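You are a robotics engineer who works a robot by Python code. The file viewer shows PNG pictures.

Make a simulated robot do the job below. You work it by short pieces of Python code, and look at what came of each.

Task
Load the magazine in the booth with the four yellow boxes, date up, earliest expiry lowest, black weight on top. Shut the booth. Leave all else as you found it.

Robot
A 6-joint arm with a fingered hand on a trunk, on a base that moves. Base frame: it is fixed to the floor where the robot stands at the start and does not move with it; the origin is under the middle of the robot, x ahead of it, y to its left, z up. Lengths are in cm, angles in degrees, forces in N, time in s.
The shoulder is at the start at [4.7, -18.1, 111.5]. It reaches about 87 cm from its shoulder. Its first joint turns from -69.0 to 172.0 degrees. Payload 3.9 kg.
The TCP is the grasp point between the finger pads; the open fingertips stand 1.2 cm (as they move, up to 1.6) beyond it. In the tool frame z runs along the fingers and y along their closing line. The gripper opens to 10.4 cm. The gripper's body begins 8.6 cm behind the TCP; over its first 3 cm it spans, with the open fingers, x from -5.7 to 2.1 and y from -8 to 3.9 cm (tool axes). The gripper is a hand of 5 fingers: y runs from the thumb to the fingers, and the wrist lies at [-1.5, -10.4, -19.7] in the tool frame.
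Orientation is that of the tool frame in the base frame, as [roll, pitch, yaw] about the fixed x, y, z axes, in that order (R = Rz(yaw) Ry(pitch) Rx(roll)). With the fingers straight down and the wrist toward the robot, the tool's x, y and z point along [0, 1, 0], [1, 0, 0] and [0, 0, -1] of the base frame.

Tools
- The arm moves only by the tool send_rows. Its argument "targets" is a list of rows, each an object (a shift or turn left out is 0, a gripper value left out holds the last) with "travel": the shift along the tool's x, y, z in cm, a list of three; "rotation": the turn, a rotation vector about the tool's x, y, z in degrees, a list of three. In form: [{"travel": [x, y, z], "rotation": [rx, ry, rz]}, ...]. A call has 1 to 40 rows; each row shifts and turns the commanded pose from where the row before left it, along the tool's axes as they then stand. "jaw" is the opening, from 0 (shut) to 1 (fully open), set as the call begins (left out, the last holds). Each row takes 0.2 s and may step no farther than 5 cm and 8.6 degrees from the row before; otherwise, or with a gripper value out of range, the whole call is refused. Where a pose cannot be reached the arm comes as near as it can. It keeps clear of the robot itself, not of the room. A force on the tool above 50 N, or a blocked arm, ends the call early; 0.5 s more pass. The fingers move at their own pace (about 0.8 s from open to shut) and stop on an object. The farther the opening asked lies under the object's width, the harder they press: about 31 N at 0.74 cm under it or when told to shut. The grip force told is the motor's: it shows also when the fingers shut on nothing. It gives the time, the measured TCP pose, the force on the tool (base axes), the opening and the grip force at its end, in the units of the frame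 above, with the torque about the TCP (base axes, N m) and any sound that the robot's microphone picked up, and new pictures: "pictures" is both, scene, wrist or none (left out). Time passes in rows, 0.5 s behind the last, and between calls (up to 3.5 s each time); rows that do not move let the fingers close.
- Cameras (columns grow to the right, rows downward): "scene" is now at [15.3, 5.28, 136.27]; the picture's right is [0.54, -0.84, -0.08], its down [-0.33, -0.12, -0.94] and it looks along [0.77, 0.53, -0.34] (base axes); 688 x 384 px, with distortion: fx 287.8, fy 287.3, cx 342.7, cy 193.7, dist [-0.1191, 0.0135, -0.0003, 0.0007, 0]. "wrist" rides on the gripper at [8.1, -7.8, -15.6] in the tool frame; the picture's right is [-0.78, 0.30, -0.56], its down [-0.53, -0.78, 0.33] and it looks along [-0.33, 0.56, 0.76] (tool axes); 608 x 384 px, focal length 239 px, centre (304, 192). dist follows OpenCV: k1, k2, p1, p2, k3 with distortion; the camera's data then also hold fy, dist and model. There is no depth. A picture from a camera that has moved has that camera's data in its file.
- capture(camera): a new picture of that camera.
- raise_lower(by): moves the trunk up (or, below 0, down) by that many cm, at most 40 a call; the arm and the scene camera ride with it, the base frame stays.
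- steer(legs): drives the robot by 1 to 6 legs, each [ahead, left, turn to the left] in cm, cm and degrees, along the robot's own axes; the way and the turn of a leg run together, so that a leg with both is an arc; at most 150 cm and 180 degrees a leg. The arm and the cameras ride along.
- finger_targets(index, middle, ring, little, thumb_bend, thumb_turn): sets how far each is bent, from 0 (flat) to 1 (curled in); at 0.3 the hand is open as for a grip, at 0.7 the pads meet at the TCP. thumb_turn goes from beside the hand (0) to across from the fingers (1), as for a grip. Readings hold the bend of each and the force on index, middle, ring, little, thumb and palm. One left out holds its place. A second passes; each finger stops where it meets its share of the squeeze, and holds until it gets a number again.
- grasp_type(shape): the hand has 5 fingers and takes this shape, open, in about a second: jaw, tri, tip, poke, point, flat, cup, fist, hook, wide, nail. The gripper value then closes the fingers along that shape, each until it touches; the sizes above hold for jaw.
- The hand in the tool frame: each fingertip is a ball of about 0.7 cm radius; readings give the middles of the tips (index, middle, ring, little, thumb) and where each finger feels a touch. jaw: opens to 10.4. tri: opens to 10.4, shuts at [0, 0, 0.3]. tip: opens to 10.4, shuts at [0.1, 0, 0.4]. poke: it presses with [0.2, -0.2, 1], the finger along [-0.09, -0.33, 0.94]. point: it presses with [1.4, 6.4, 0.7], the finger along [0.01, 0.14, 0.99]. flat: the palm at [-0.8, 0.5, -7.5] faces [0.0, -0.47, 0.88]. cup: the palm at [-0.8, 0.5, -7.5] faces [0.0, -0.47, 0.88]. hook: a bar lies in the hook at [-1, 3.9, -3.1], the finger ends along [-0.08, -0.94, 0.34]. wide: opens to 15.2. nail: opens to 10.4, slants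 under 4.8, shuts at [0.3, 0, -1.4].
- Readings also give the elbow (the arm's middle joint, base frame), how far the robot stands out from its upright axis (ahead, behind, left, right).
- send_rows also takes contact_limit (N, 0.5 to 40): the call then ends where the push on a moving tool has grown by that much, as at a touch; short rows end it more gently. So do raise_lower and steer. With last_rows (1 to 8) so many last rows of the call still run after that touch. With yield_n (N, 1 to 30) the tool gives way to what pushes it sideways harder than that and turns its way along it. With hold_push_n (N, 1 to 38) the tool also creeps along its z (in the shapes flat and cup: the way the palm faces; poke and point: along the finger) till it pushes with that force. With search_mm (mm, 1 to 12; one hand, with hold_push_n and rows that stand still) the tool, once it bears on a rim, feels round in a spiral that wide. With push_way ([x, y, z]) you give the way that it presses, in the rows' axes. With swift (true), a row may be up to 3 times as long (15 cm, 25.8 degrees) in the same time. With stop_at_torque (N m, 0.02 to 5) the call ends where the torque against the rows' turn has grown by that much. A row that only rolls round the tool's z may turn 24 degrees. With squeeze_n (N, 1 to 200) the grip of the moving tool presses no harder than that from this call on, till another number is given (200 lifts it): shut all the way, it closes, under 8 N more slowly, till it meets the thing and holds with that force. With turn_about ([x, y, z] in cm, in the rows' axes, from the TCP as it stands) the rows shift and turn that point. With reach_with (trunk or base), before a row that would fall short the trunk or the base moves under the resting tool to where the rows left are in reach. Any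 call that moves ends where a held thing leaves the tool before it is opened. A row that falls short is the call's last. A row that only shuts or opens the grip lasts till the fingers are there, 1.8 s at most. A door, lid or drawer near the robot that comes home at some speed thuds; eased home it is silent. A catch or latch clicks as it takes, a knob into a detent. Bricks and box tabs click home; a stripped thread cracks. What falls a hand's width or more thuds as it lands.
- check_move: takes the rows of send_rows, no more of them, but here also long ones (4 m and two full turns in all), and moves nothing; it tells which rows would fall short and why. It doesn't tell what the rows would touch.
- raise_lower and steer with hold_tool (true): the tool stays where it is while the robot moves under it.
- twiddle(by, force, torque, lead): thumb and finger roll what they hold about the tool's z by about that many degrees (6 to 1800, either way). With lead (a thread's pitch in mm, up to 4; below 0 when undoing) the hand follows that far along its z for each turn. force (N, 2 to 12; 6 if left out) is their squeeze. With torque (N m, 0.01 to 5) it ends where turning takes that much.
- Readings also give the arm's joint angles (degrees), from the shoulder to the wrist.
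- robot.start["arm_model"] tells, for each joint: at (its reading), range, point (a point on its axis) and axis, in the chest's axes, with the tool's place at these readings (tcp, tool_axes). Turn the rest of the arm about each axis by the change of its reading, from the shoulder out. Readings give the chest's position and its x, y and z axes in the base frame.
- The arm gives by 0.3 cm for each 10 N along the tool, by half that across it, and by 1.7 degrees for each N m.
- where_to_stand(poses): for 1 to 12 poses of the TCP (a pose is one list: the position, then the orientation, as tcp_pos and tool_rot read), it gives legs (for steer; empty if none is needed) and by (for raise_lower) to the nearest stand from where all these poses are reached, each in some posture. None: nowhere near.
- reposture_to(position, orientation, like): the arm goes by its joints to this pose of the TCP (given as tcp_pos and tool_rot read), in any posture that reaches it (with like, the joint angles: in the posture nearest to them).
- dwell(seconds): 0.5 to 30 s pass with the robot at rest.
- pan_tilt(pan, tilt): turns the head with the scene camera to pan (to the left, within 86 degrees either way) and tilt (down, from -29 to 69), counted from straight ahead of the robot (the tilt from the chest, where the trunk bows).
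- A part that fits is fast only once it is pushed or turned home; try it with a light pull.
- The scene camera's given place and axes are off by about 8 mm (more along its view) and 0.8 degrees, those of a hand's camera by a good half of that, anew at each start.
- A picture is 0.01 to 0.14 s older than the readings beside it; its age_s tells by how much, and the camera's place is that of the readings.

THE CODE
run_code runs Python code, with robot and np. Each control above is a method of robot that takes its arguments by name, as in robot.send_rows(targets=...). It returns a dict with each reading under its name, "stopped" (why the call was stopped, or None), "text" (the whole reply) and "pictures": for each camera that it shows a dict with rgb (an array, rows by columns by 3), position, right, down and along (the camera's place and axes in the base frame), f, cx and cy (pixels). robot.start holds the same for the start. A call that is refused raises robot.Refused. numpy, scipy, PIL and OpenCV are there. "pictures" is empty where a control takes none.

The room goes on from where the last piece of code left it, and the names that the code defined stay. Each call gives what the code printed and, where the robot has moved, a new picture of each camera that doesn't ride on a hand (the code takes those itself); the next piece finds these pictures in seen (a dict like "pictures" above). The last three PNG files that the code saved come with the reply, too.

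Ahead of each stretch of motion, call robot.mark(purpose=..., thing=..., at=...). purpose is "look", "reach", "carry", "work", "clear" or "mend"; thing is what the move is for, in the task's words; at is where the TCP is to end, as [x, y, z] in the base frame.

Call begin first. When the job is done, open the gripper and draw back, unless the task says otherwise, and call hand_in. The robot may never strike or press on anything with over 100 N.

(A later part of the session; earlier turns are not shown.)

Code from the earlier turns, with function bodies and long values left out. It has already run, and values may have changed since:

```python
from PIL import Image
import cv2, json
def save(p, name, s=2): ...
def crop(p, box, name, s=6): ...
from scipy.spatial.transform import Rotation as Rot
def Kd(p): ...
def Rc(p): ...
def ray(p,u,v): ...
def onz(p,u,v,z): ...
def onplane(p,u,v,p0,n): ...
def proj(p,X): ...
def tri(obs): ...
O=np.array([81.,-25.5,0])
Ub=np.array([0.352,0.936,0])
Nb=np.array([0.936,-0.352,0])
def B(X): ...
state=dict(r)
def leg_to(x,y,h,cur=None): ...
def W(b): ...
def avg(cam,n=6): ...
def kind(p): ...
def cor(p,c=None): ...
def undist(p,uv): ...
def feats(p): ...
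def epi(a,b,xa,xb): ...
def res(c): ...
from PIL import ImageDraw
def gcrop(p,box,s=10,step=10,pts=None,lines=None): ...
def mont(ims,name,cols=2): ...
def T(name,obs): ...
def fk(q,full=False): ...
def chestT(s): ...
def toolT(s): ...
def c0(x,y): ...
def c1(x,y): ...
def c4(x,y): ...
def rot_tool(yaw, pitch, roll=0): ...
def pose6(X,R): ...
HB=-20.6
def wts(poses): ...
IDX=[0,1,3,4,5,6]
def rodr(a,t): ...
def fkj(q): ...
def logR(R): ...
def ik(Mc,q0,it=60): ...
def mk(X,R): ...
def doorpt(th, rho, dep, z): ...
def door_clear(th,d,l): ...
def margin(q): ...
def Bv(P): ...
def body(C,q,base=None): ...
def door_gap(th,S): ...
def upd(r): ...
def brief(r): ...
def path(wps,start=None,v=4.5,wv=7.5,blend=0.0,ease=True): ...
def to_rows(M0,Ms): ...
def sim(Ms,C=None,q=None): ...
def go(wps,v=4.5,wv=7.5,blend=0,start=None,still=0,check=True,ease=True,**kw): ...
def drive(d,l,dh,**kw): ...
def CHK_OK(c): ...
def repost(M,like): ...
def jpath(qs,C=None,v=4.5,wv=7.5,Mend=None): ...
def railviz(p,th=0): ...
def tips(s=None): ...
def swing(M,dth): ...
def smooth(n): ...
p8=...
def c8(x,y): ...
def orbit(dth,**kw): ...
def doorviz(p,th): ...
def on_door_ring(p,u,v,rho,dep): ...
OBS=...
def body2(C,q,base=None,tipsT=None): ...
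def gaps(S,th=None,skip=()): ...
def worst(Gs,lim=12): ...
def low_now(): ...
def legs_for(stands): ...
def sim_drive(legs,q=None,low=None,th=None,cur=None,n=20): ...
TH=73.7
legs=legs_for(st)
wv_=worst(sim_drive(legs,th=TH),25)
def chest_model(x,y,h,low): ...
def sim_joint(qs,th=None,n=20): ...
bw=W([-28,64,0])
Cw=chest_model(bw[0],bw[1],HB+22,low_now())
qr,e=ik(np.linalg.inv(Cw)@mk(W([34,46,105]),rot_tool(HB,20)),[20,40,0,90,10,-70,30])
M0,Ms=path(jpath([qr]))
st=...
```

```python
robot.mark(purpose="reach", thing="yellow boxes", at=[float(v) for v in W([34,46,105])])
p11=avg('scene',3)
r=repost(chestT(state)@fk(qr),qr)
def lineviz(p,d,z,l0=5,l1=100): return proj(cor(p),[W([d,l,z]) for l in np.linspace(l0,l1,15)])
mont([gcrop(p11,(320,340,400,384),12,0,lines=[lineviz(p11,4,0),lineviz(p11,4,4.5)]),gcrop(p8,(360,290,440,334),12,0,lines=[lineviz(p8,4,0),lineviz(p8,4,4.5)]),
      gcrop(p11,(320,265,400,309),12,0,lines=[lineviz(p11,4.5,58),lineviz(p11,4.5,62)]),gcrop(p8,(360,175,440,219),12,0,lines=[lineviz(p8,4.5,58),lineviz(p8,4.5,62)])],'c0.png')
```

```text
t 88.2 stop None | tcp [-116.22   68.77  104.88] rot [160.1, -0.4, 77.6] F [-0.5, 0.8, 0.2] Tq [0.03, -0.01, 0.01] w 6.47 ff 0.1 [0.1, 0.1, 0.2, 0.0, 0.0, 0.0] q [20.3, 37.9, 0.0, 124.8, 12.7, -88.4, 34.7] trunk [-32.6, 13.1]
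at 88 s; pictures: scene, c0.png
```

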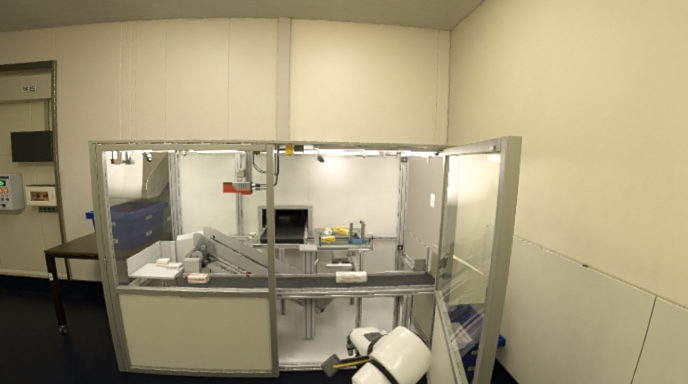

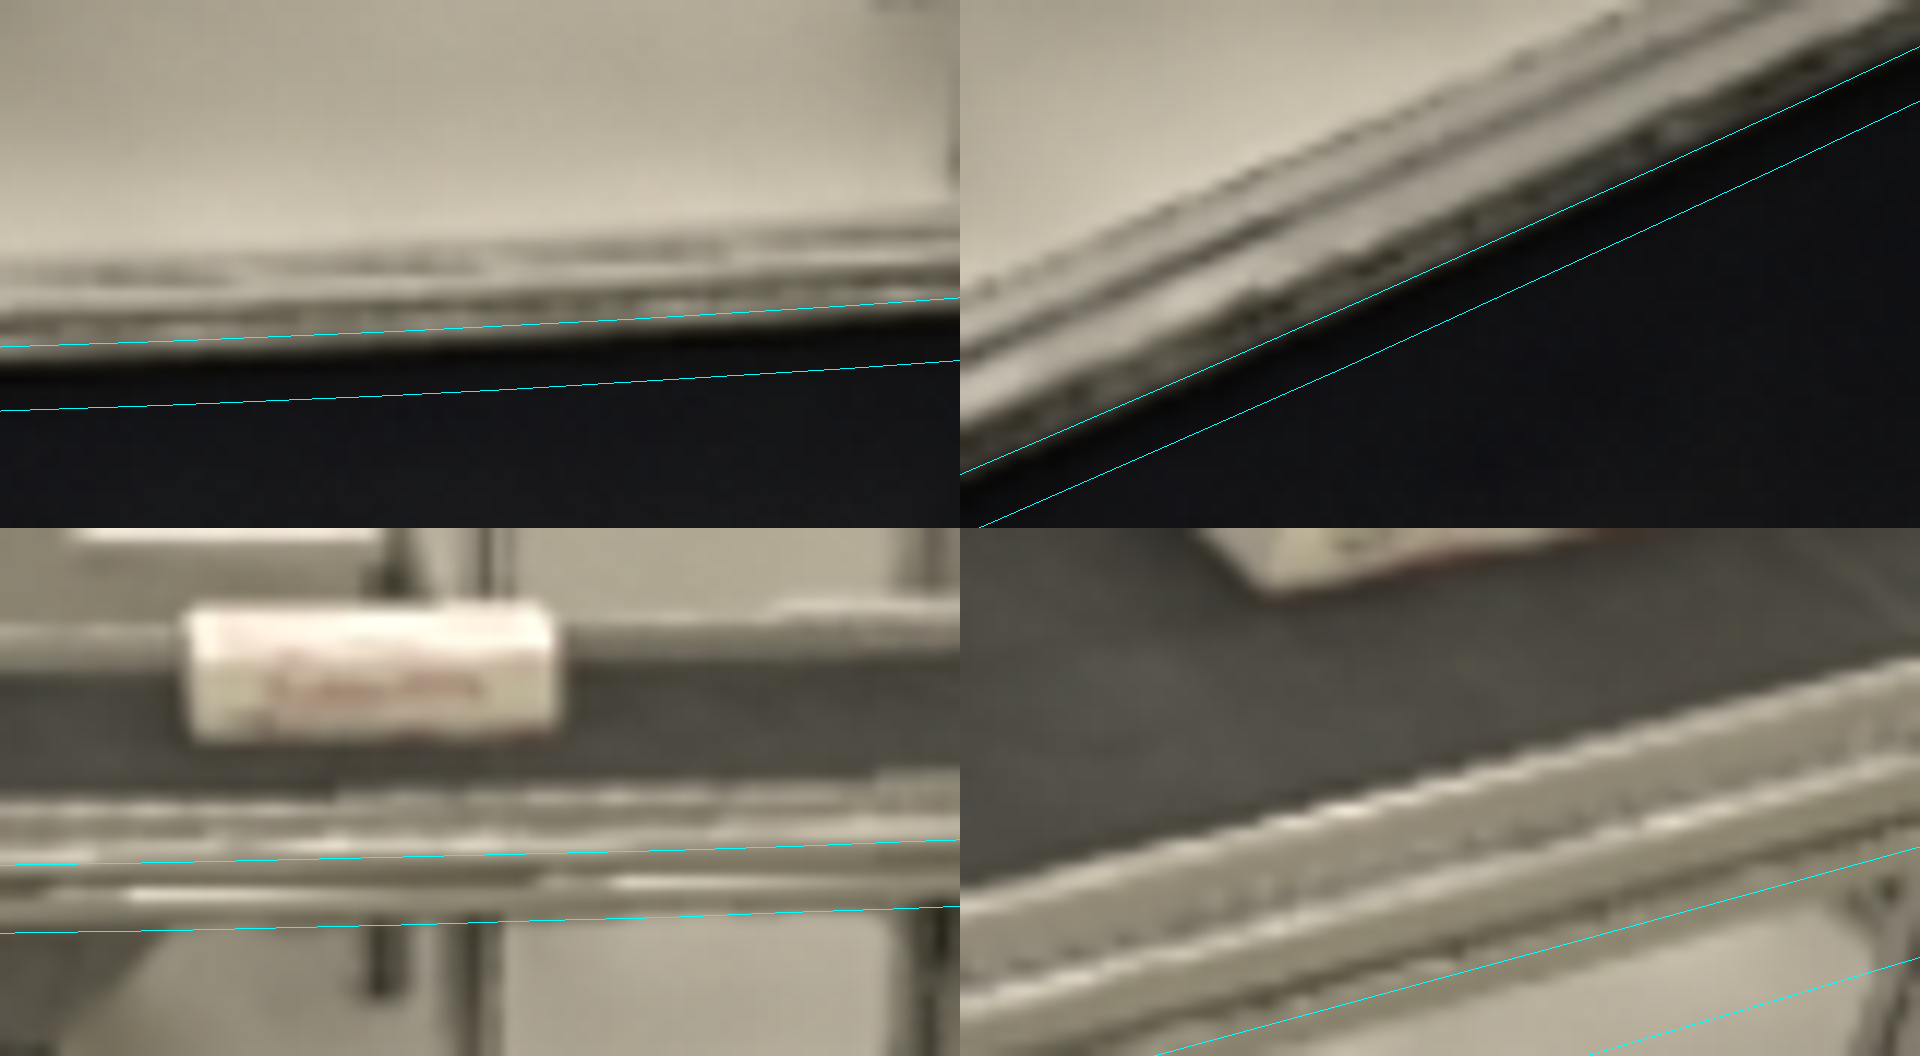

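```python
OBS['floor rail']=([4.5,-5,0],[10,210,7]); OBS['conveyor']=([6,-5,54],[33,200,65])
legs=legs_for([(-27,64,22)]); wv_=worst(sim_drive(legs,th=TH,n=40),15); print(legs,wv_)
if abs(legs[0][0])>149 or np.hypot(*legs[0][:2])>149: legs=legs_for([(-110,75,27),(-27,64,22)]); wv_=worst(sim_drive(legs,th=TH,n=40),15); print(legs,wv_)
if wv_.get('door',(99,))[0]>6:
    r=upd(robot.steer(legs=legs)); brief(r)
    x=state['robot x, y, heading']; print(B([x[0],x[1],0]),x[2]-HB,state['stands out'])
    r=upd(robot.pan_tilt(pan=-30,tilt=38))
    p12=avg('scene',4); w5=avg('wrist',4); save(w5,'c0.png'); gcrop(p12,(250,100,440,270),7,10).save('c1.png')
```

```text
[[131.5345951992749, -79.51559598897055, -7.900000000000002]] {'door': (9.8, 'upper', 12), 'floor rail': (2.3, 'base', 39), 'top': (7.8, 'head', 39), 'magL': (9.5, 'tip', 39), 'magR': (9.3, 'tip', 39)}
[[60.11835769108464, -35.890216731450884, -2.900000000000002], [70.98016312009369, -44.45522265671611, -5.0]] {'door': (10.5, 'upper', 27), 'floor rail': (2.3, 'base', 79), 'top': (7.8, 'head', 79), 'magL': (9.5, 'tip', 79), 'magR': (9.3, 'tip', 79)}
t 97.5 stop None | tcp [ 35.23  46.56 105.02] rot [160.0, -0.5, 69.6] F [-0.2, 0.5, -0.4] Tq [-0.04, -0.01, 0.01] w 6.47 ff 0.0 [0.1, 0.0, 0.0, 0.0, 0.1, 0.1] q [20.2, 38.0, 0.0, 125.0, 12.7, -88.4, 34.9] trunk [-32.5, 13.2]
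[-26.52  64.62   0.  ] 21.8 [55.7, 30.9, 29.3, 46.4]
at 99 s; pictures: scene, c0.png, c1.png
```

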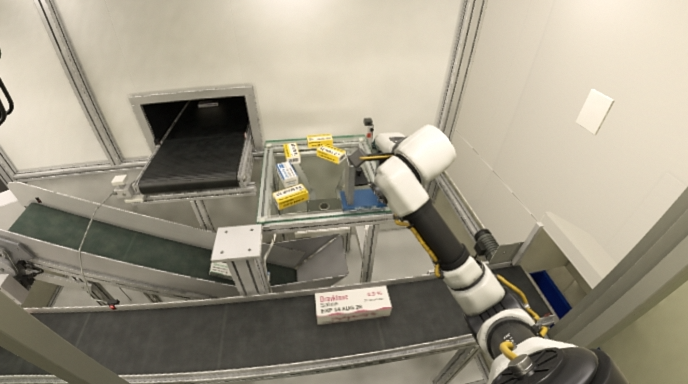

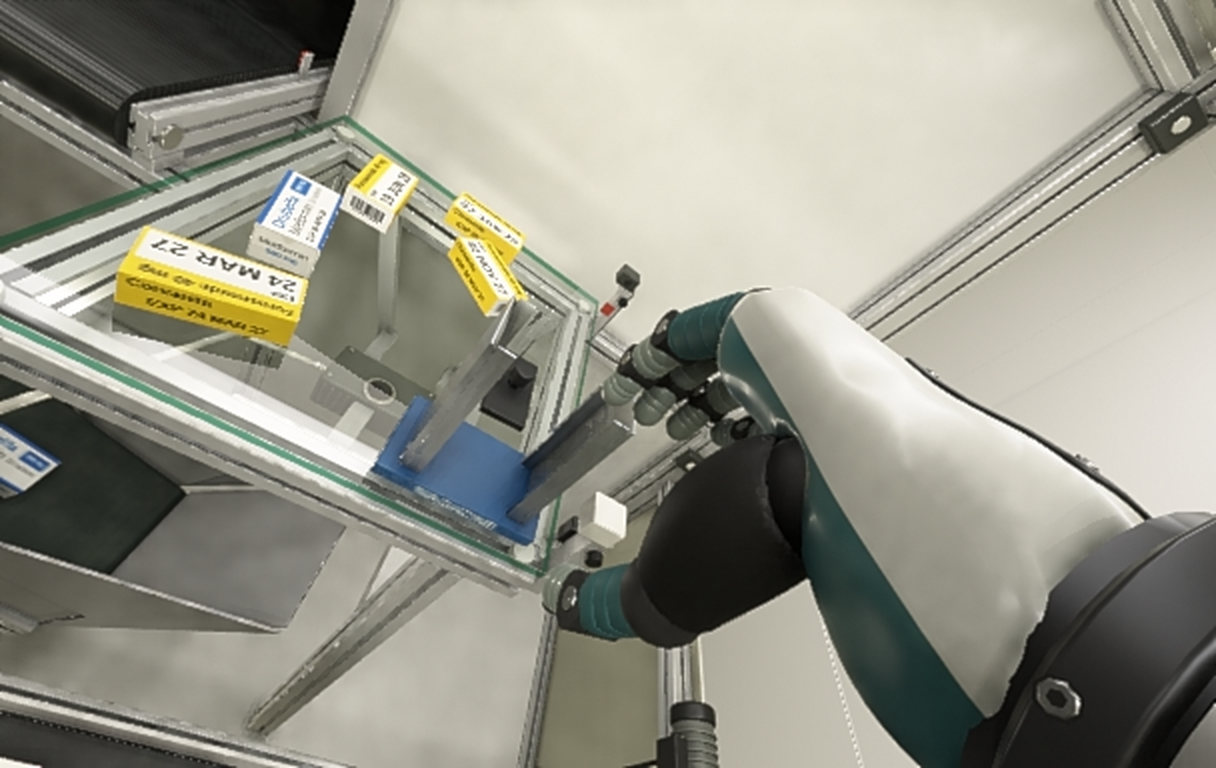

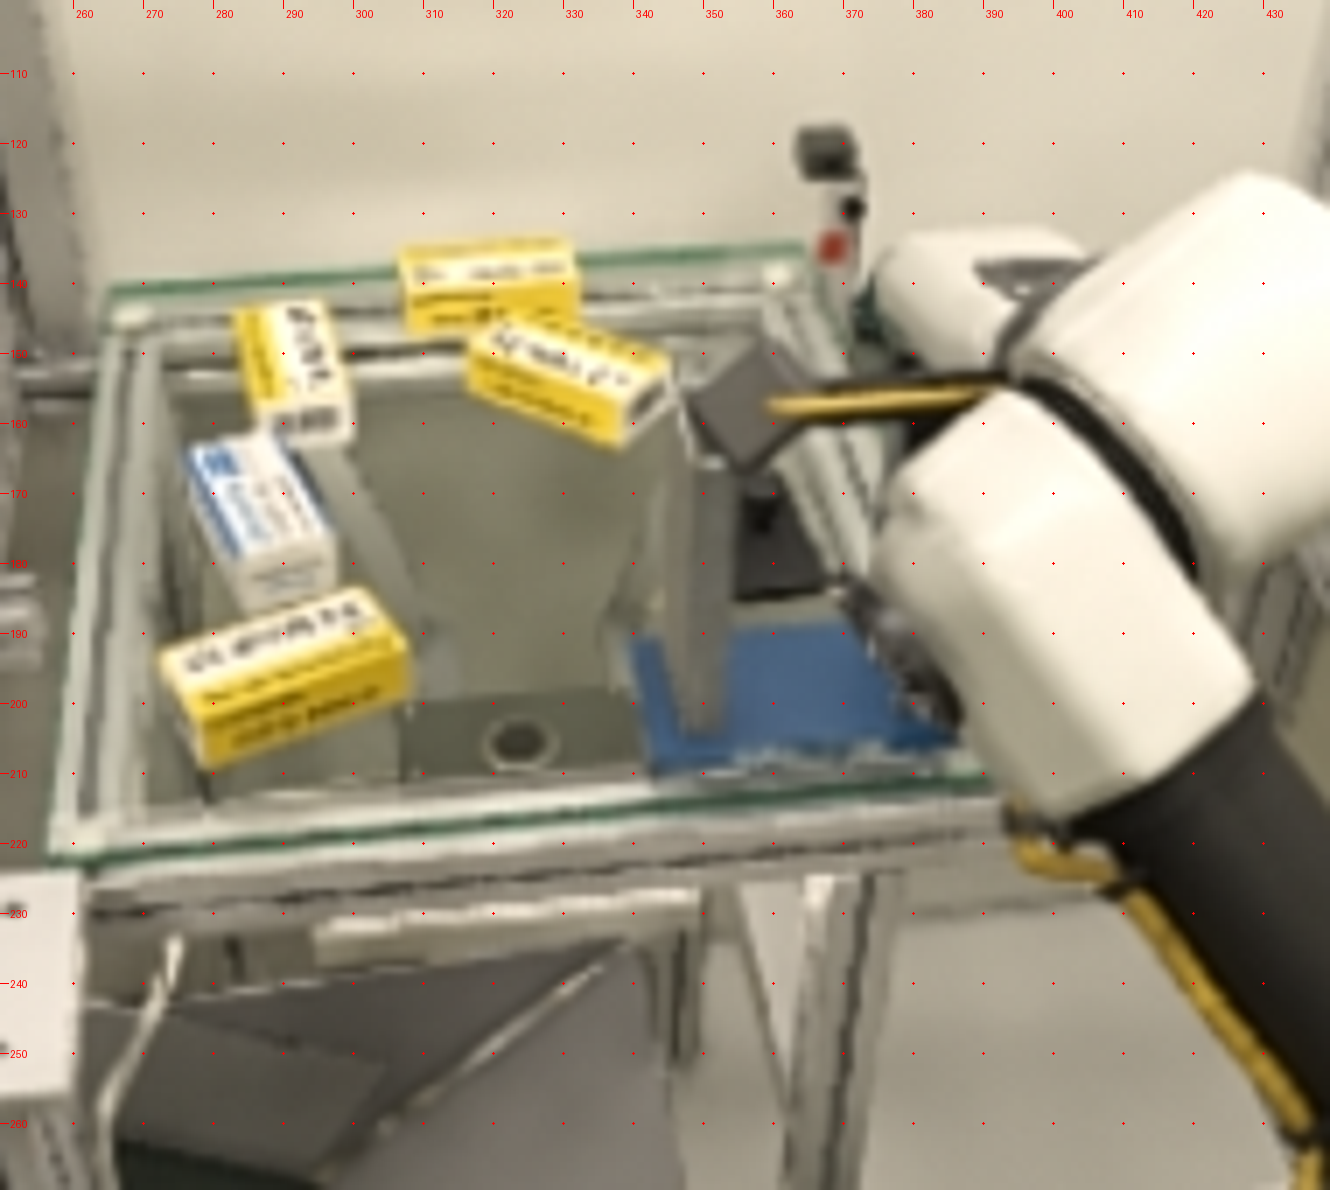

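```python
def ortho(p,z,d0,d1,l0,l1,s=20,grid=5,polys=None):
    """top view: depth up, lateral to the left"""
    ds=np.arange(d1,d0,-1/s); ls=np.arange(l1,l0,-1/s); D,L=np.meshgrid(ds,ls,indexing='ij')
    X=O+D.reshape(-1,1)*Nb+L.reshape(-1,1)*Ub+np.array([0,0,z]); q=cor(p)
    Xc=(X-q['position'])@Rc(q); K,dd=Kd(q); x=Xc[:,:2]/np.maximum(Xc[:,2:],1e-3); r2=(x**2).sum(1)
    f_=1+dd[0]*r2+dd[1]*r2**2
    xd=x[:,0]*f_+2*dd[2]*x[:,0]*x[:,1]+dd[3]*(r2+2*x[:,0]**2); yd=x[:,1]*f_+dd[2]*(r2+2*x[:,1]**2)+2*dd[3]*x[:,0]*x[:,1]
    mu=(K[0,0]*xd+K[0,2]).reshape(D.shape).astype(np.float32); mv=(K[1,1]*yd+K[1,2]).reshape(D.shape).astype(np.float32)
    im=Image.fromarray(np.clip(cv2.remap(np.asarray(p['rgb'],np.float32),mu,mv,cv2.INTER_CUBIC),0,255).astype(np.uint8)); dr=ImageDraw.Draw(im)
    if grid:
        for d in np.arange(np.ceil(d0/grid)*grid,d1,grid):
            dr.text((2,(d1-d)*s-5),'%g'%d,fill=(255,0,0))
            for l in np.arange(np.ceil(l0/grid)*grid,l1,grid):
                xx,yy=(l1-l)*s,(d1-d)*s; dr.line([(xx-2,yy),(xx+2,yy)],fill=(255,0,0)); dr.line([(xx,yy-2),(xx,yy+2)],fill=(255,0,0))
        for l in np.arange(np.ceil(l0/grid)*grid,l1,grid): dr.text(((l1-l)*s-5,2),'%g'%l,fill=(255,0,0))
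    if polys is not None:
        for P in polys: dr.line([((l1-l)*s,(d1-d)*s) for d,l in list(P)+[P[0]]],fill=(0,255,255))
    return im
w5=avg('wrist',10)
mont([ortho(w5,85.8,42,94,34,80),ortho(p12,85.8,42,94,34,80)],'c0.png')
gcrop(w5,(160,65,280,170),11,10).save('c1.png')
gcrop(w5,(175,140,335,285),9,10).save('c2.png')
```

```text
at 99 s; pictures: c0.png, c1.png, c2.png
```

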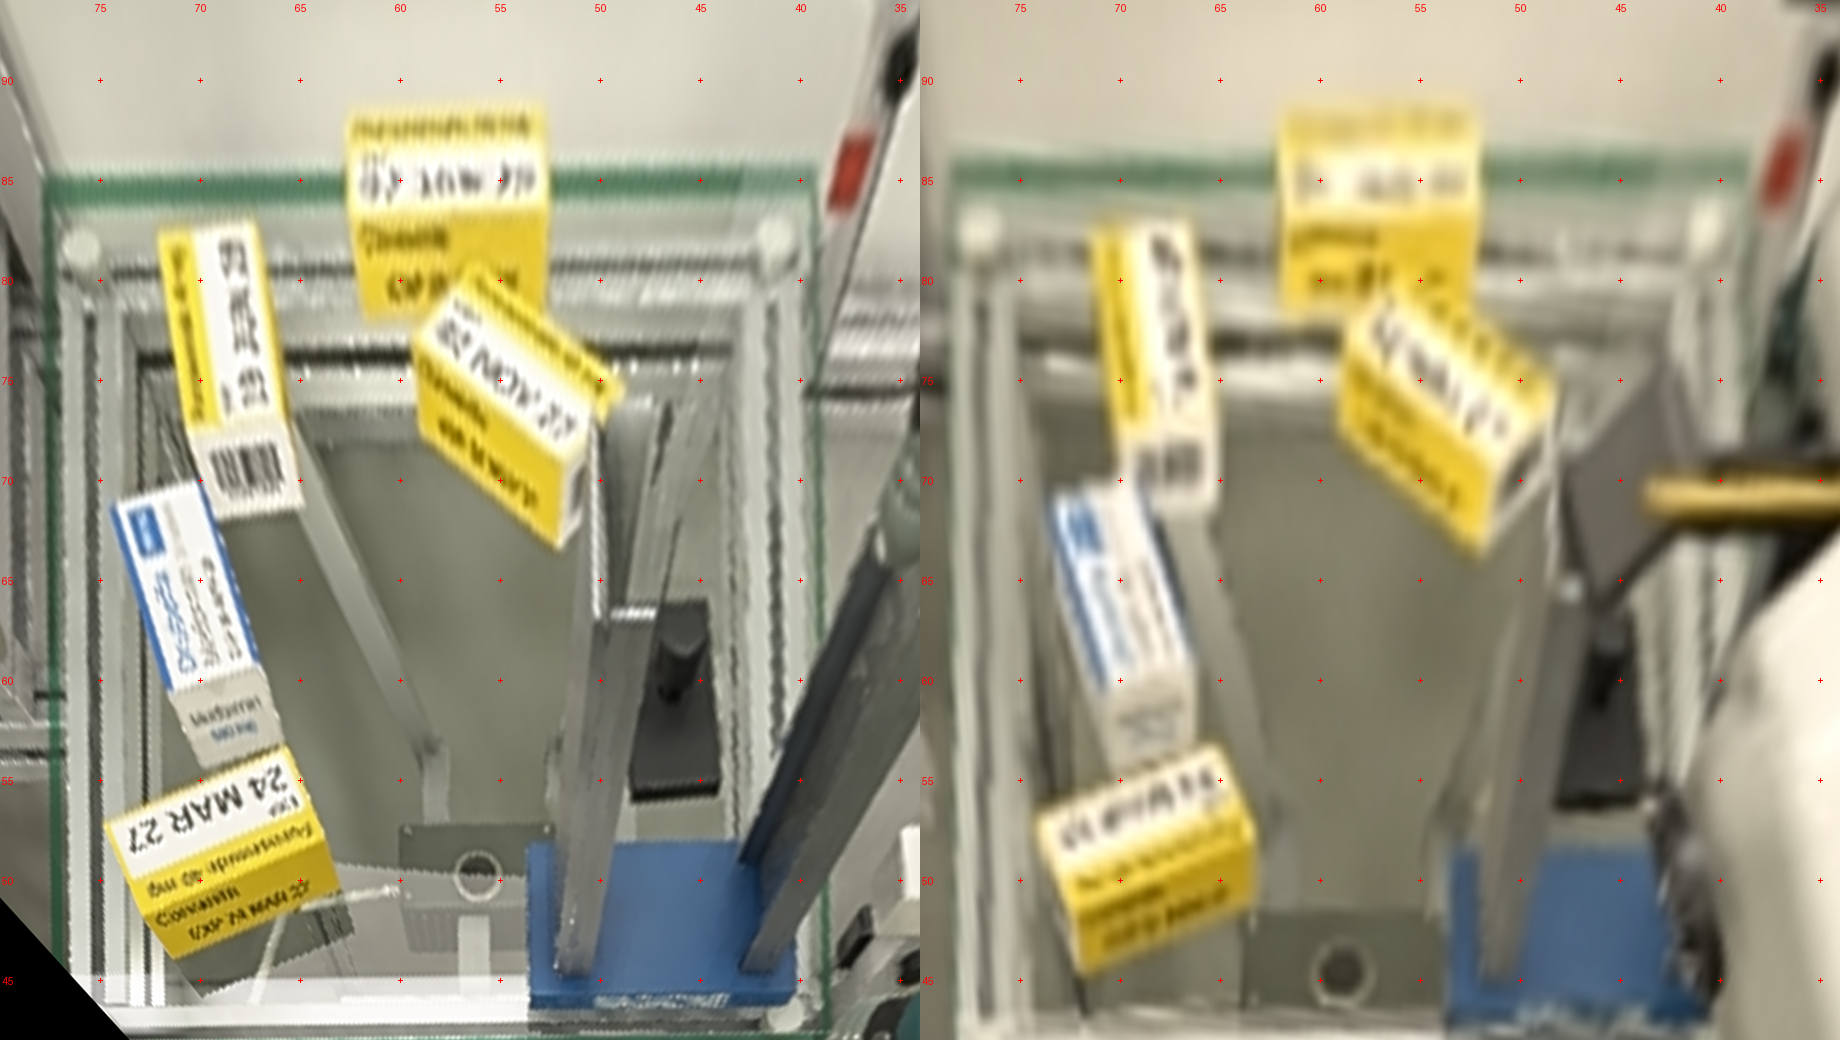

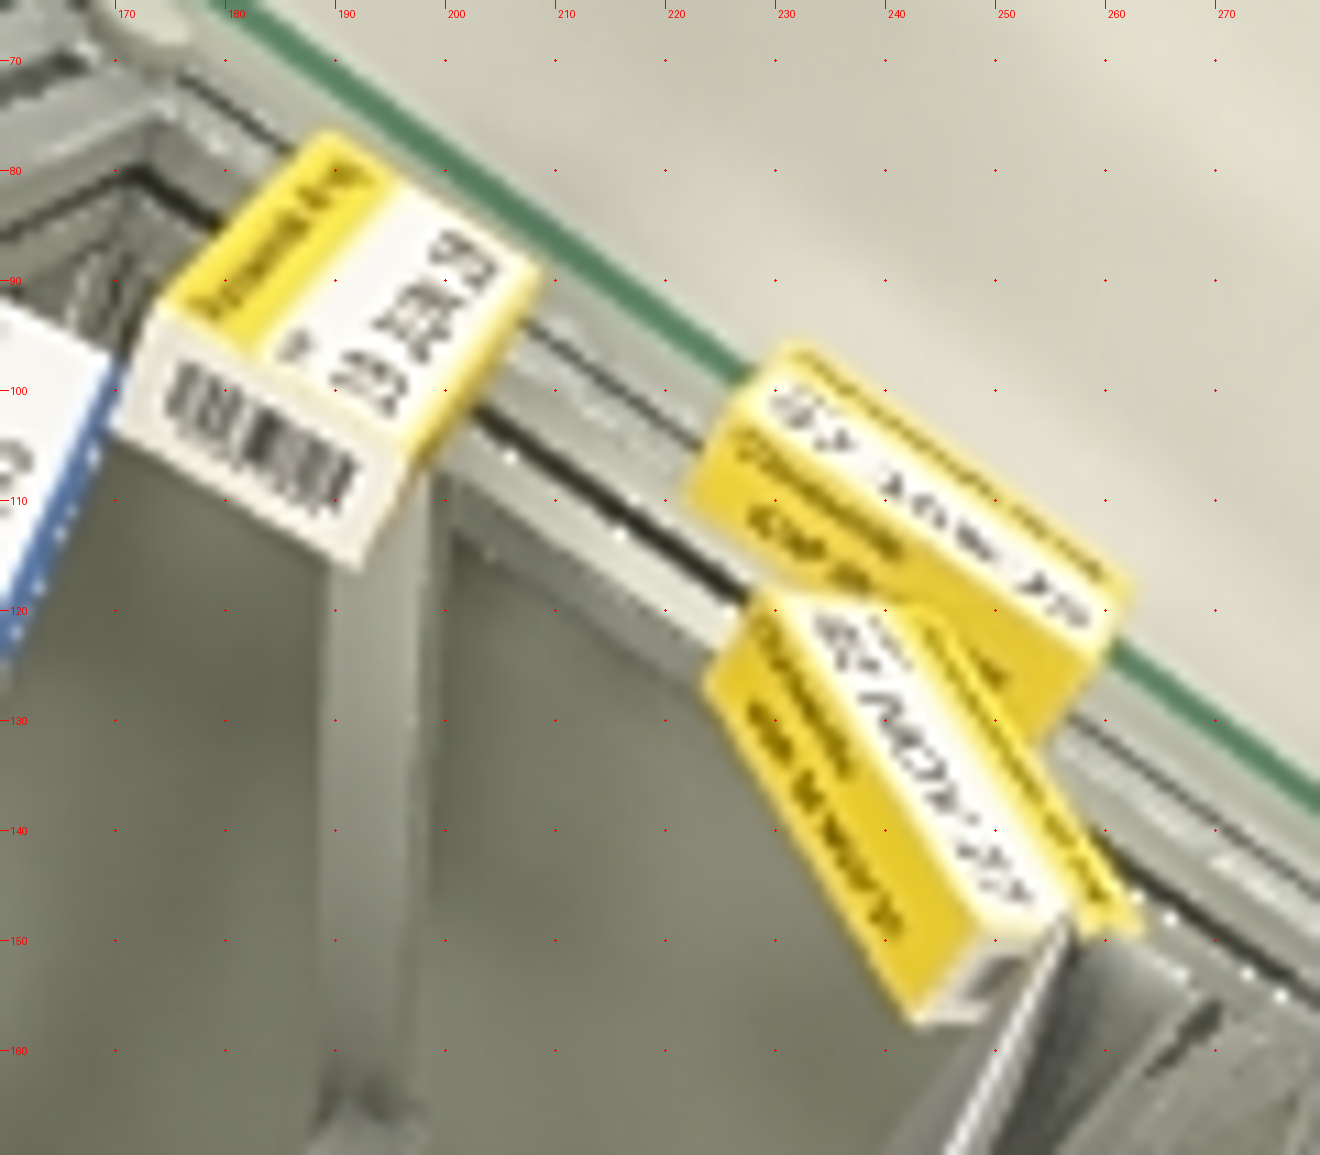

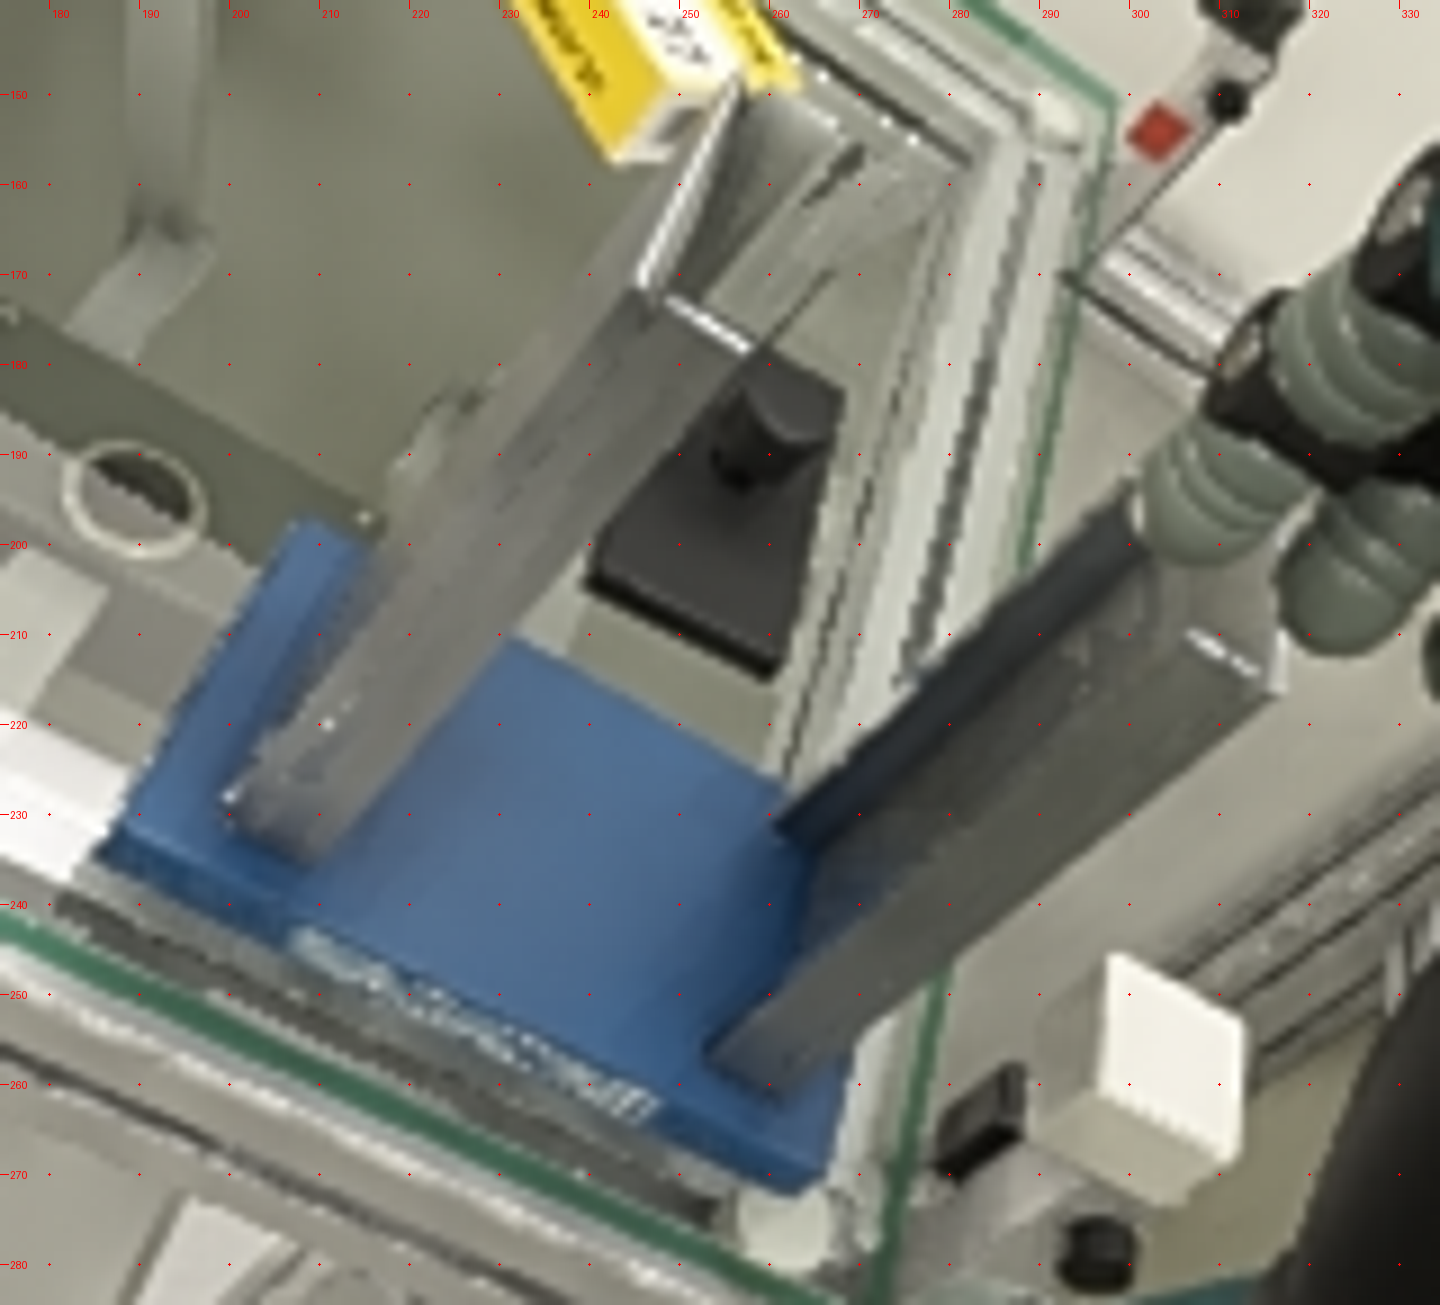

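```python
def best_ik(Cw,M,seeds=([50,20,0,70,0,-70,20],[20,60,0,90,30,-60,40],[80,40,0,40,0,-40,30])):
    out=[ik(np.linalg.inv(Cw)@M,s_,40) for s_ in seeds]; ok=[o for o in out if o[1]<0.1]
    return max(ok,key=lambda o:margin(o[0])) if ok else min(out,key=lambda o:o[1])
for low in (0,5,10):
  for l,dh in ((64,22),(64,32),(64,42),(58,32)):
    bw=W([-26.5,l,0]); Cw=chest_model(bw[0],bw[1],HB+dh,low); s_=''
    for nm,X,pit,yw in [('magtop',(49,48,104),10,0),('magbot',(49,48,85.5),10,0),('y1',(52.5,70,85),10,22),('look',(64,63,96),20,0)]:
        q,e=best_ik(Cw,mk(W(X),rot_tool(HB+yw,pit))); s_+=' %s %s %.1f'%(nm,q[IDX].round().astype(int),e)
    print(low,l,dh,s_)
```

```text
0 64 22  magtop [ 67  23  85   6 -98  11] 0.0 magbot [ 43  23  86   7 -77  18] 0.0 y1 [ 61   1  60   1 -65  -1] 0.0 look [ 93   5   5 -23 -36  29] 0.3
0 64 32  magtop [ 55  45  95  22 -99  23] 0.0 magbot [ 28  45  95  20 -74  34] 0.0 y1 [ 53  15  73   8 -71   5] 0.0 look [ 75  17  41 -11 -55  21] 0.0
0 64 42  magtop [ 26  86 105  57 -83  52] 4.9 magbot [-17  92 104  41 -46  80] 7.4 y1 [ 41  32  84  17 -72  15] 0.0 look [ 64  32  57  -2 -63  23] 0.0
0 58 32  magtop [  61   32   93    9 -102   20] 0.0 magbot [ 35  33  93   9 -79  30] 0.0 y1 [ 58   7  65   0 -67   7] 0.0 look [ 81  12  29 -20 -50  28] 0.0
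5 64 22  magtop [  78   23   86    6 -105    9] 0.0 magbot [ 50  26  94  10 -86  18] 0.0 y1 [ 66   1  70   1 -77   0] 0.0 look [ 90   6  33 -16 -56  19] 0.0
5 64 32  magtop [  68   45   95   22 -107   20] 0.0 magbot [ 31  55 103  28 -79  40] 0.0 y1 [ 59  16  82   9 -81   6] 0.0 look [ 81  19  52  -9 -66  18] 0.0
5 64 42  magtop [  53   71  102   46 -104   39] 4.3 magbot [  9  83 109  50 -72  63] 9.4 y1 [ 47  36  92  22 -81  18] 0.0 look [ 71  35  64   0 -72  21] 0.0
5 58 32  magtop [  73   33   93    9 -110   17] 0.0 magbot [ 41  38 101  14 -88  31] 0.0 y1 [ 63   8  75   1 -78   6] 0.0 look [ 85  12  43 -16 -62  23] 0.0
10 64 22  magtop [  91   23   84    5 -112    7] 0.0 magbot [ 59  29 100  13 -96  19] 0.0 y1 [ 73   1  78   1 -87   0] 0.0 look [ 96   6  42 -14 -66  16] 0.0
10 64 32  magtop [ 18 126 101  88 -51  56] 0.0 magbot [ 34  68 109  39 -81  47] 0.0 y1 [ 67  18  88  11 -91   6] 0.0 look [ 89  20  57  -8 -74  15] 0.0
10 64 42  magtop [  63   79  100   51 -103   36] 0.7 magbot [ 27  79 110  48 -85  59] 9.8 y1 [ 55  41  98  26 -90  19] 0.0 look [ 81  36  67   1 -79  18] 0.0
10 58 32  magtop [  87   32   91    6 -115   12] 0.6 magbot [ 50  43 107  20 -97  33] 0.0 y1 [ 71   9  82   2 -88   6] 0.0 look [ 92  13  50 -15 -71  19] 0.0
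at 99 s; pictures: none, as the robot has not moved
```

```python
OBS['blue']=([59,66,82],[70.5,74.5,86.2]); OBS['y1']=([48.5,63.5,82],[57,75,86]); OBS['y2']=([72,65,82],[83.5,72,86]); OBS['y4']=([70,48.5,82],[80.5,59.5,86]); OBS['y3']=([83.5,52,82],[89,62.5,86]); OBS['weight']=([56,42.5,82],[67,48.5,87])
def sim_rows(Ms,th=None,skip=(),tipsT=None):
    qs,es=sim(Ms); C=chestT(state); return qs,es,[gaps(body2(C,q,None,tipsT),th,skip) for q in qs]
robot.mark(purpose="look", thing="expiry dates on the yellow boxes", at=[float(v) for v in W([65,63,96])])
legs=legs_for([(-26.5,64.3,32)]); print(legs,worst(sim_drive(legs,th=TH),8))
r=upd(robot.steer(legs=legs)); brief(r)
w6=avg('wrist',4); p13=avg('scene',2)
r=upd(robot.raise_lower(by=-10)); brief(r)
x=state['robot x, y, heading']; print(B([x[0],x[1],0]),x[2]-HB,state['stands out'])
w7=avg('wrist',4)
wps=[mk(W([43,64,97]),rot_tool(HB,20)),mk(W([65,63,96]),rot_tool(HB,20))]
M0,Ms=path(wps,blend=5); qs,es,Gs=sim_rows(Ms,TH); print(qs[-1],es.max(),worst(Gs,8)); print(robot.check_move(targets=to_rows(M0,Ms))['text'][:150])
save(w7,'c0.png')
```

```text
[[-0.11487381698661135, -0.3068668386862736, 10.2]] {'floor rail': (1.8, 'base', 0), 'top': (7.3, 'head', 0), 'magL': (7.4, 'tip', 13)}
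t 100.2 stop None | tcp [ 37.27  57.5  105.05] rot [160.0, -0.4, 79.6] F [0.5, 0.5, 0.5] Tq [0.0, -0.01, -0.03] w 6.47 ff 0.0 [0.1, 0.0, 0.1, 0.1, 0.0, 0.0] q [20.2, 38.1, 0.0, 124.8, 12.7, -88.3, 34.9] trunk [-32.5, 13.2]
t 102.0 stop None | tcp [37.52 57.35 95.12] rot [159.8, -0.4, 79.6] F [0.0, -0.4, 0.0] Tq [0.04, 0.0, 0.0] w 6.47 ff 0.0 [0.0, 0.0, 0.0, 0.1, 0.1, 0.0] q [19.0, 49.1, 0.0, 130.9, 17.9, -86.7, 45.2] trunk [-22.5, 23.2]
[-26.7   64.17   0.  ] 32.0 [55.8, 30.8, 28.4, 51.5]
[ 78.8   18.09   0.    34.38 -11.84 -51.35  20.71] 0.008762160477572483 {'magL': (2.0, 'finger', 0), 'y1': (7.9, 'tip', 5), 'blue': (7.9, 'tip', 7)}
every row is in reach
fingertips at the last pose, as now bent (base frame): [[167.9, 10.0, 96.7], [167.3, 8.4, 96.7], [166.6, 6.8, 97.1], [165.8, 5.5
at 102 s; pictures: scene, c0.png
```

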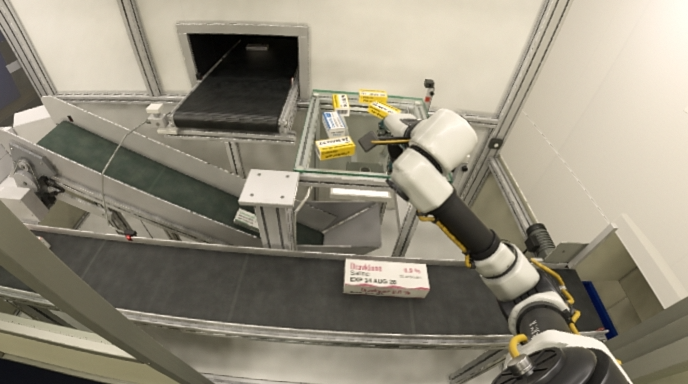

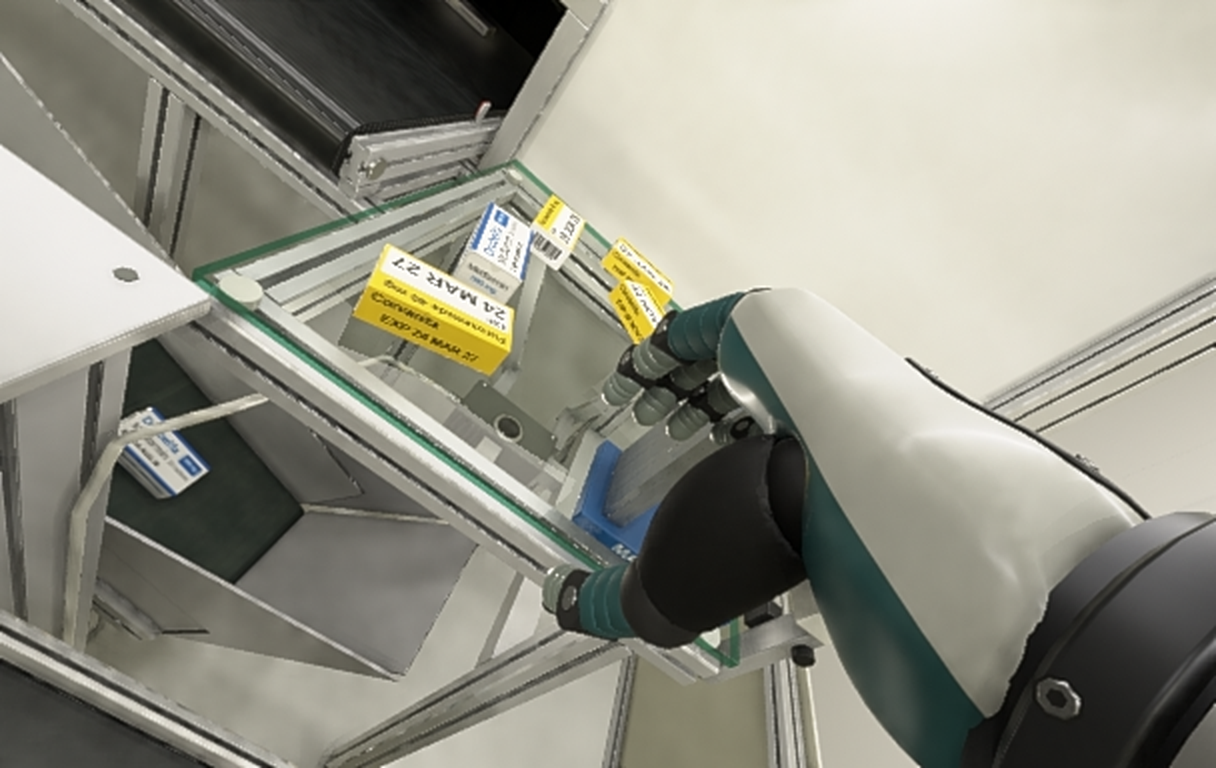

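```python
wps=[mk(W([39,63.5,97.5]),rot_tool(HB,20)),mk(W([65,62,96]),rot_tool(HB,17))]
M0,Ms=path(wps,blend=4); qs,es,Gs=sim_rows(Ms,TH); print(qs[-1],es.max(),worst(Gs,8))
r=go(wps,blend=4,jaw=0.72)
w8=avg('wrist',8); p14=avg('scene',3)
save(w8,'c0.png'); ortho(w8,85.8,66,92,45,76,s=36).save('c1.png')
```

```text
[ 82.46  18.92   0.    28.99 -10.38 -52.03  18.74] 0.009281308771641782 {'magL': (2.8, 'finger', 0)}
t 105.2 stop None | tcp [64.8  62.13 95.64] rot [163.1, 0.0, 69.5] F [-0.4, -0.1, 0.2] Tq [0.01, 0.01, 0.01] w 7.24 ff 0.0 [0.0, 0.0, 0.0, 0.0, 0.0, 0.0] q [80.2, 18.9, 0.0, 33.7, -9.7, -54.5, 18.6] trunk [-22.5, 23.2]
at 105 s; pictures: scene, c0.png, c1.png
```

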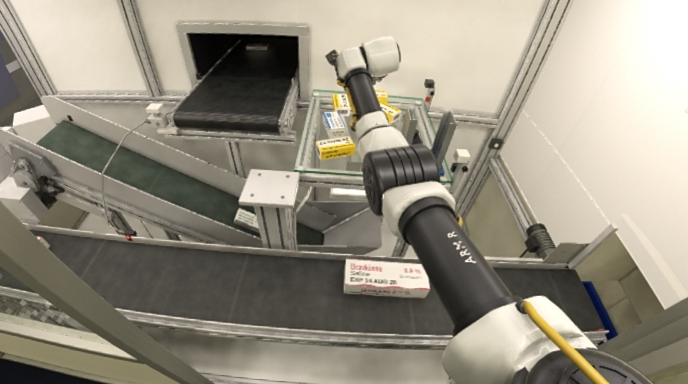

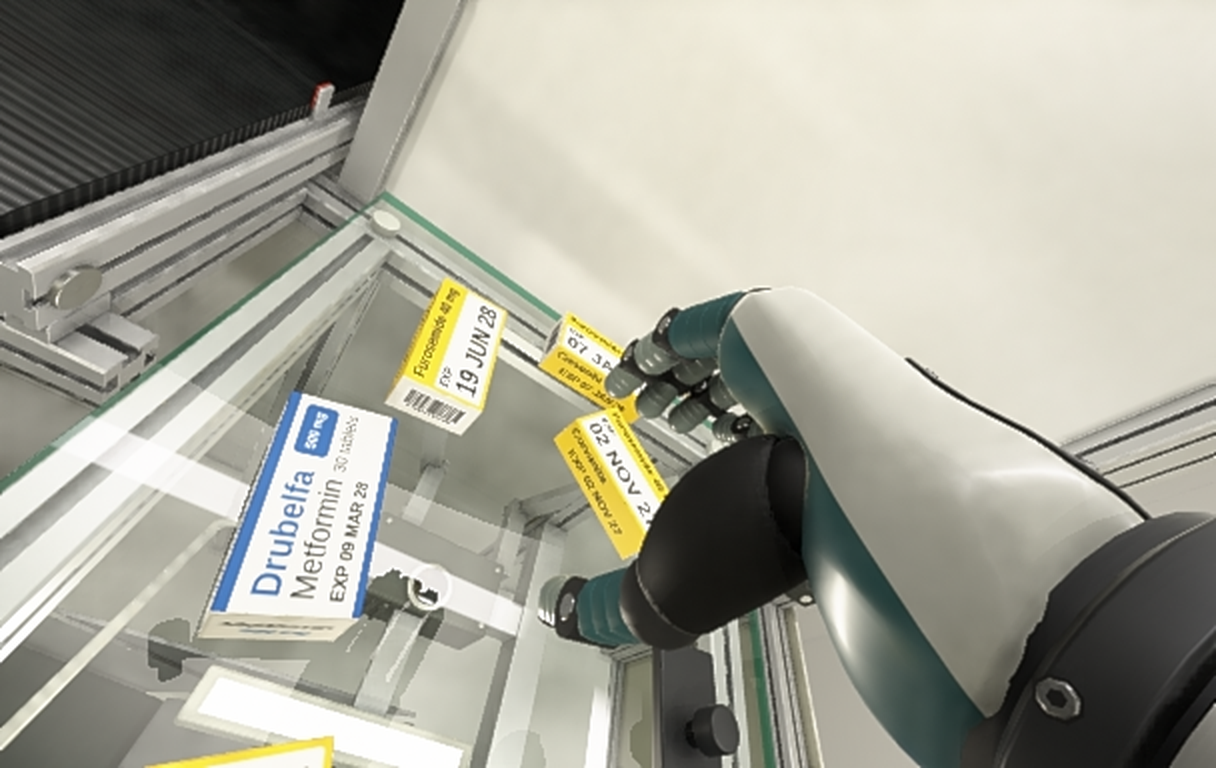

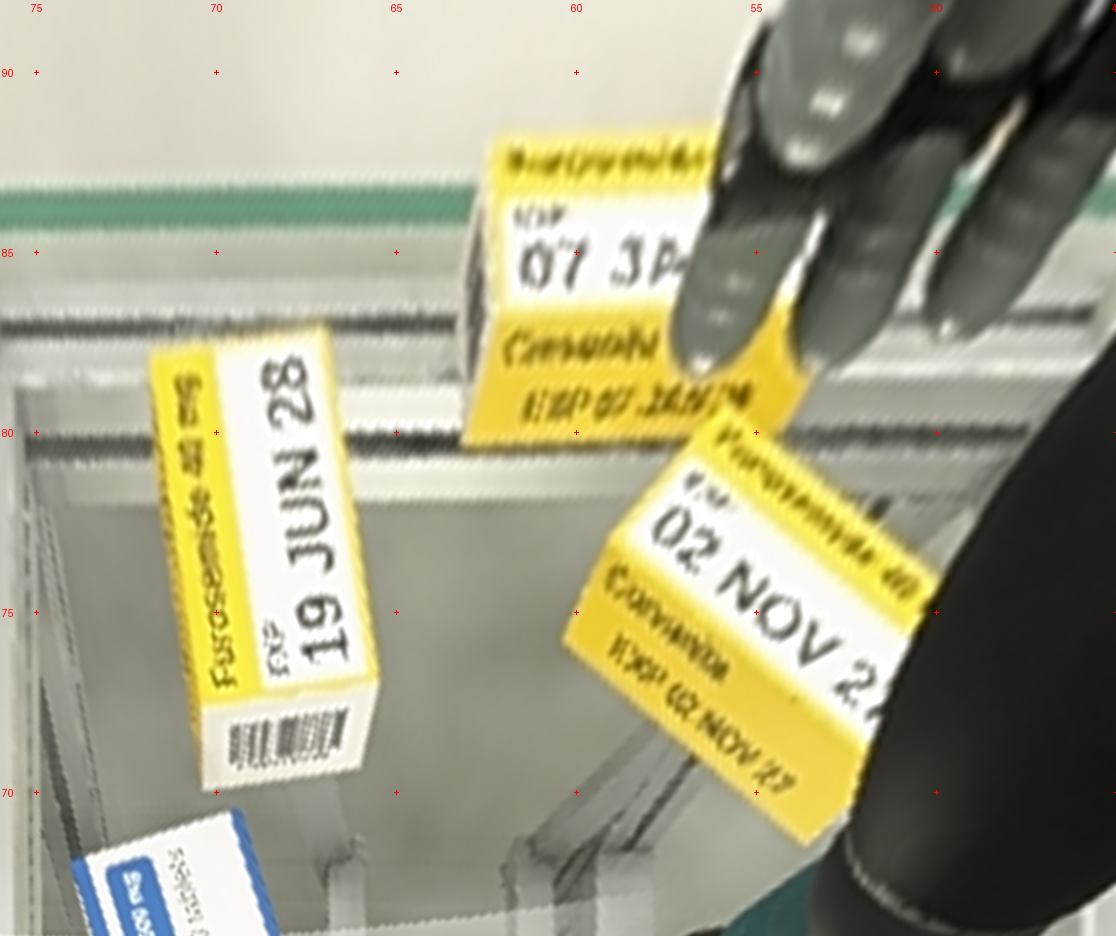

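```python
def ortho_side(p,d,l0,l1,z0,z1,s=40):
    zs=np.arange(z1,z0,-1/s); ls=np.arange(l1,l0,-1/s); Zz,L=np.meshgrid(zs,ls,indexing='ij')
    X=O+d*Nb+L.reshape(-1,1)*Ub+Zz.reshape(-1,1)*np.array([0,0,1.]); uv=proj(cor(p),X)
    return Image.fromarray(np.clip(cv2.remap(np.asarray(p['rgb'],np.float32),uv[:,0].reshape(L.shape).astype(np.float32),uv[:,1].reshape(L.shape).astype(np.float32),cv2.INTER_CUBIC),0,255).astype(np.uint8))
mont([ortho(a,85.8,82,90,51,64,s=40,grid=0) for a in (w5,w6,w7,w8)]+[ortho_side(a,83.4,51,64,81,87) for a in (w6,w8)],'c0.png')
```

```text
at 105 s; pictures: c0.png
```

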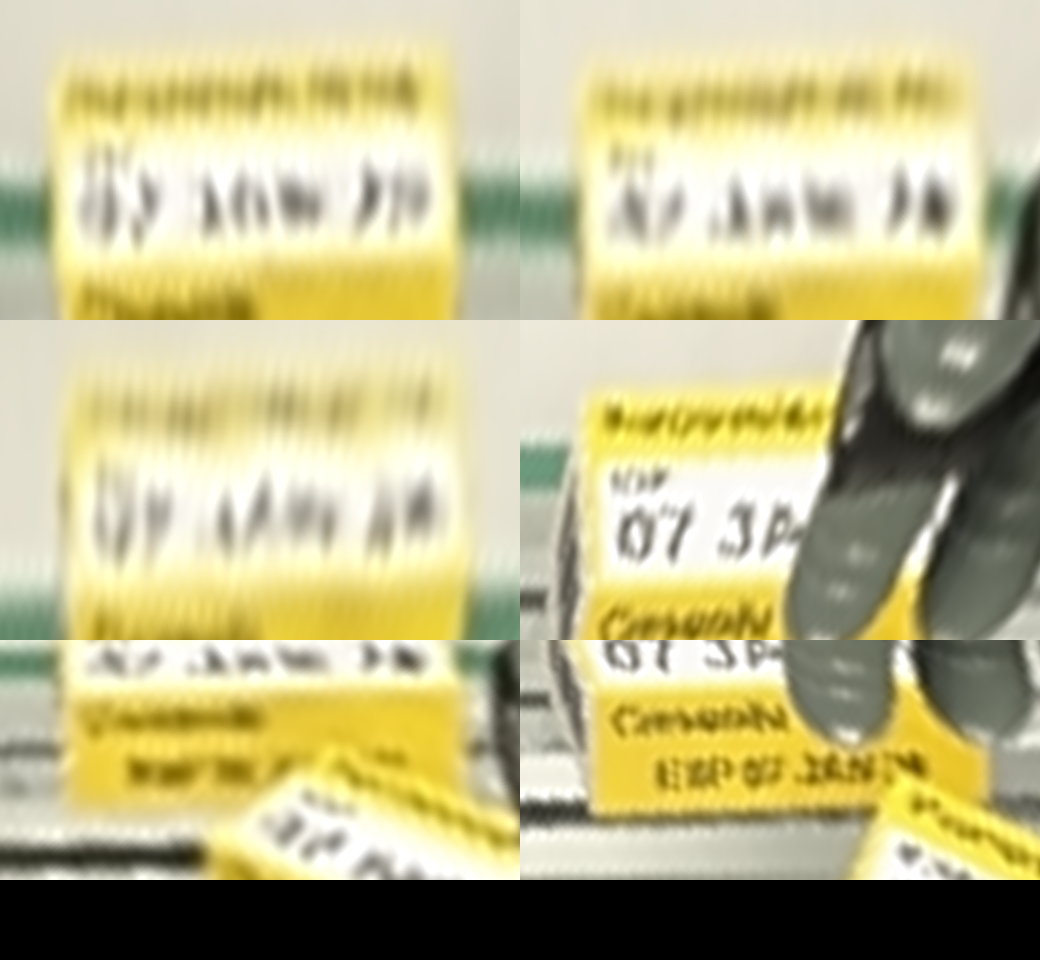

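```python
Mn=mk(W([64.5,58.5,96.5]),rot_tool(HB-10,17))
M0,Ms=path([Mn]); qs,es,Gs=sim_rows(Ms,TH); print(qs[-1],es.max(),worst(Gs,8))
r=go([Mn])
w9=avg('wrist',8); save(w9,'c0.png'); ortho(w9,85.8,66,92,45,76,s=36).save('c1.png')
```

```text
[ 79.95  19.97   0.    33.48 -17.5  -57.17  28.75] 0.002741873879813718 {'magL': (5.7, 'hand', 1)}
t 106.2 stop None | tcp [64.56 58.39 96.55] rot [163.3, -0.1, 59.4] F [1.2, 0.2, -1.2] Tq [0.0, -0.03, -0.03] w 7.24 ff 0.1 [0.1, 0.0, 0.1, 0.1, 0.0, 0.0] q [79.6, 20.0, 0.0, 35.1, -17.1, -58.4, 28.4] trunk [-22.5, 23.2]
at 106 s; pictures: scene, c0.png, c1.png
```

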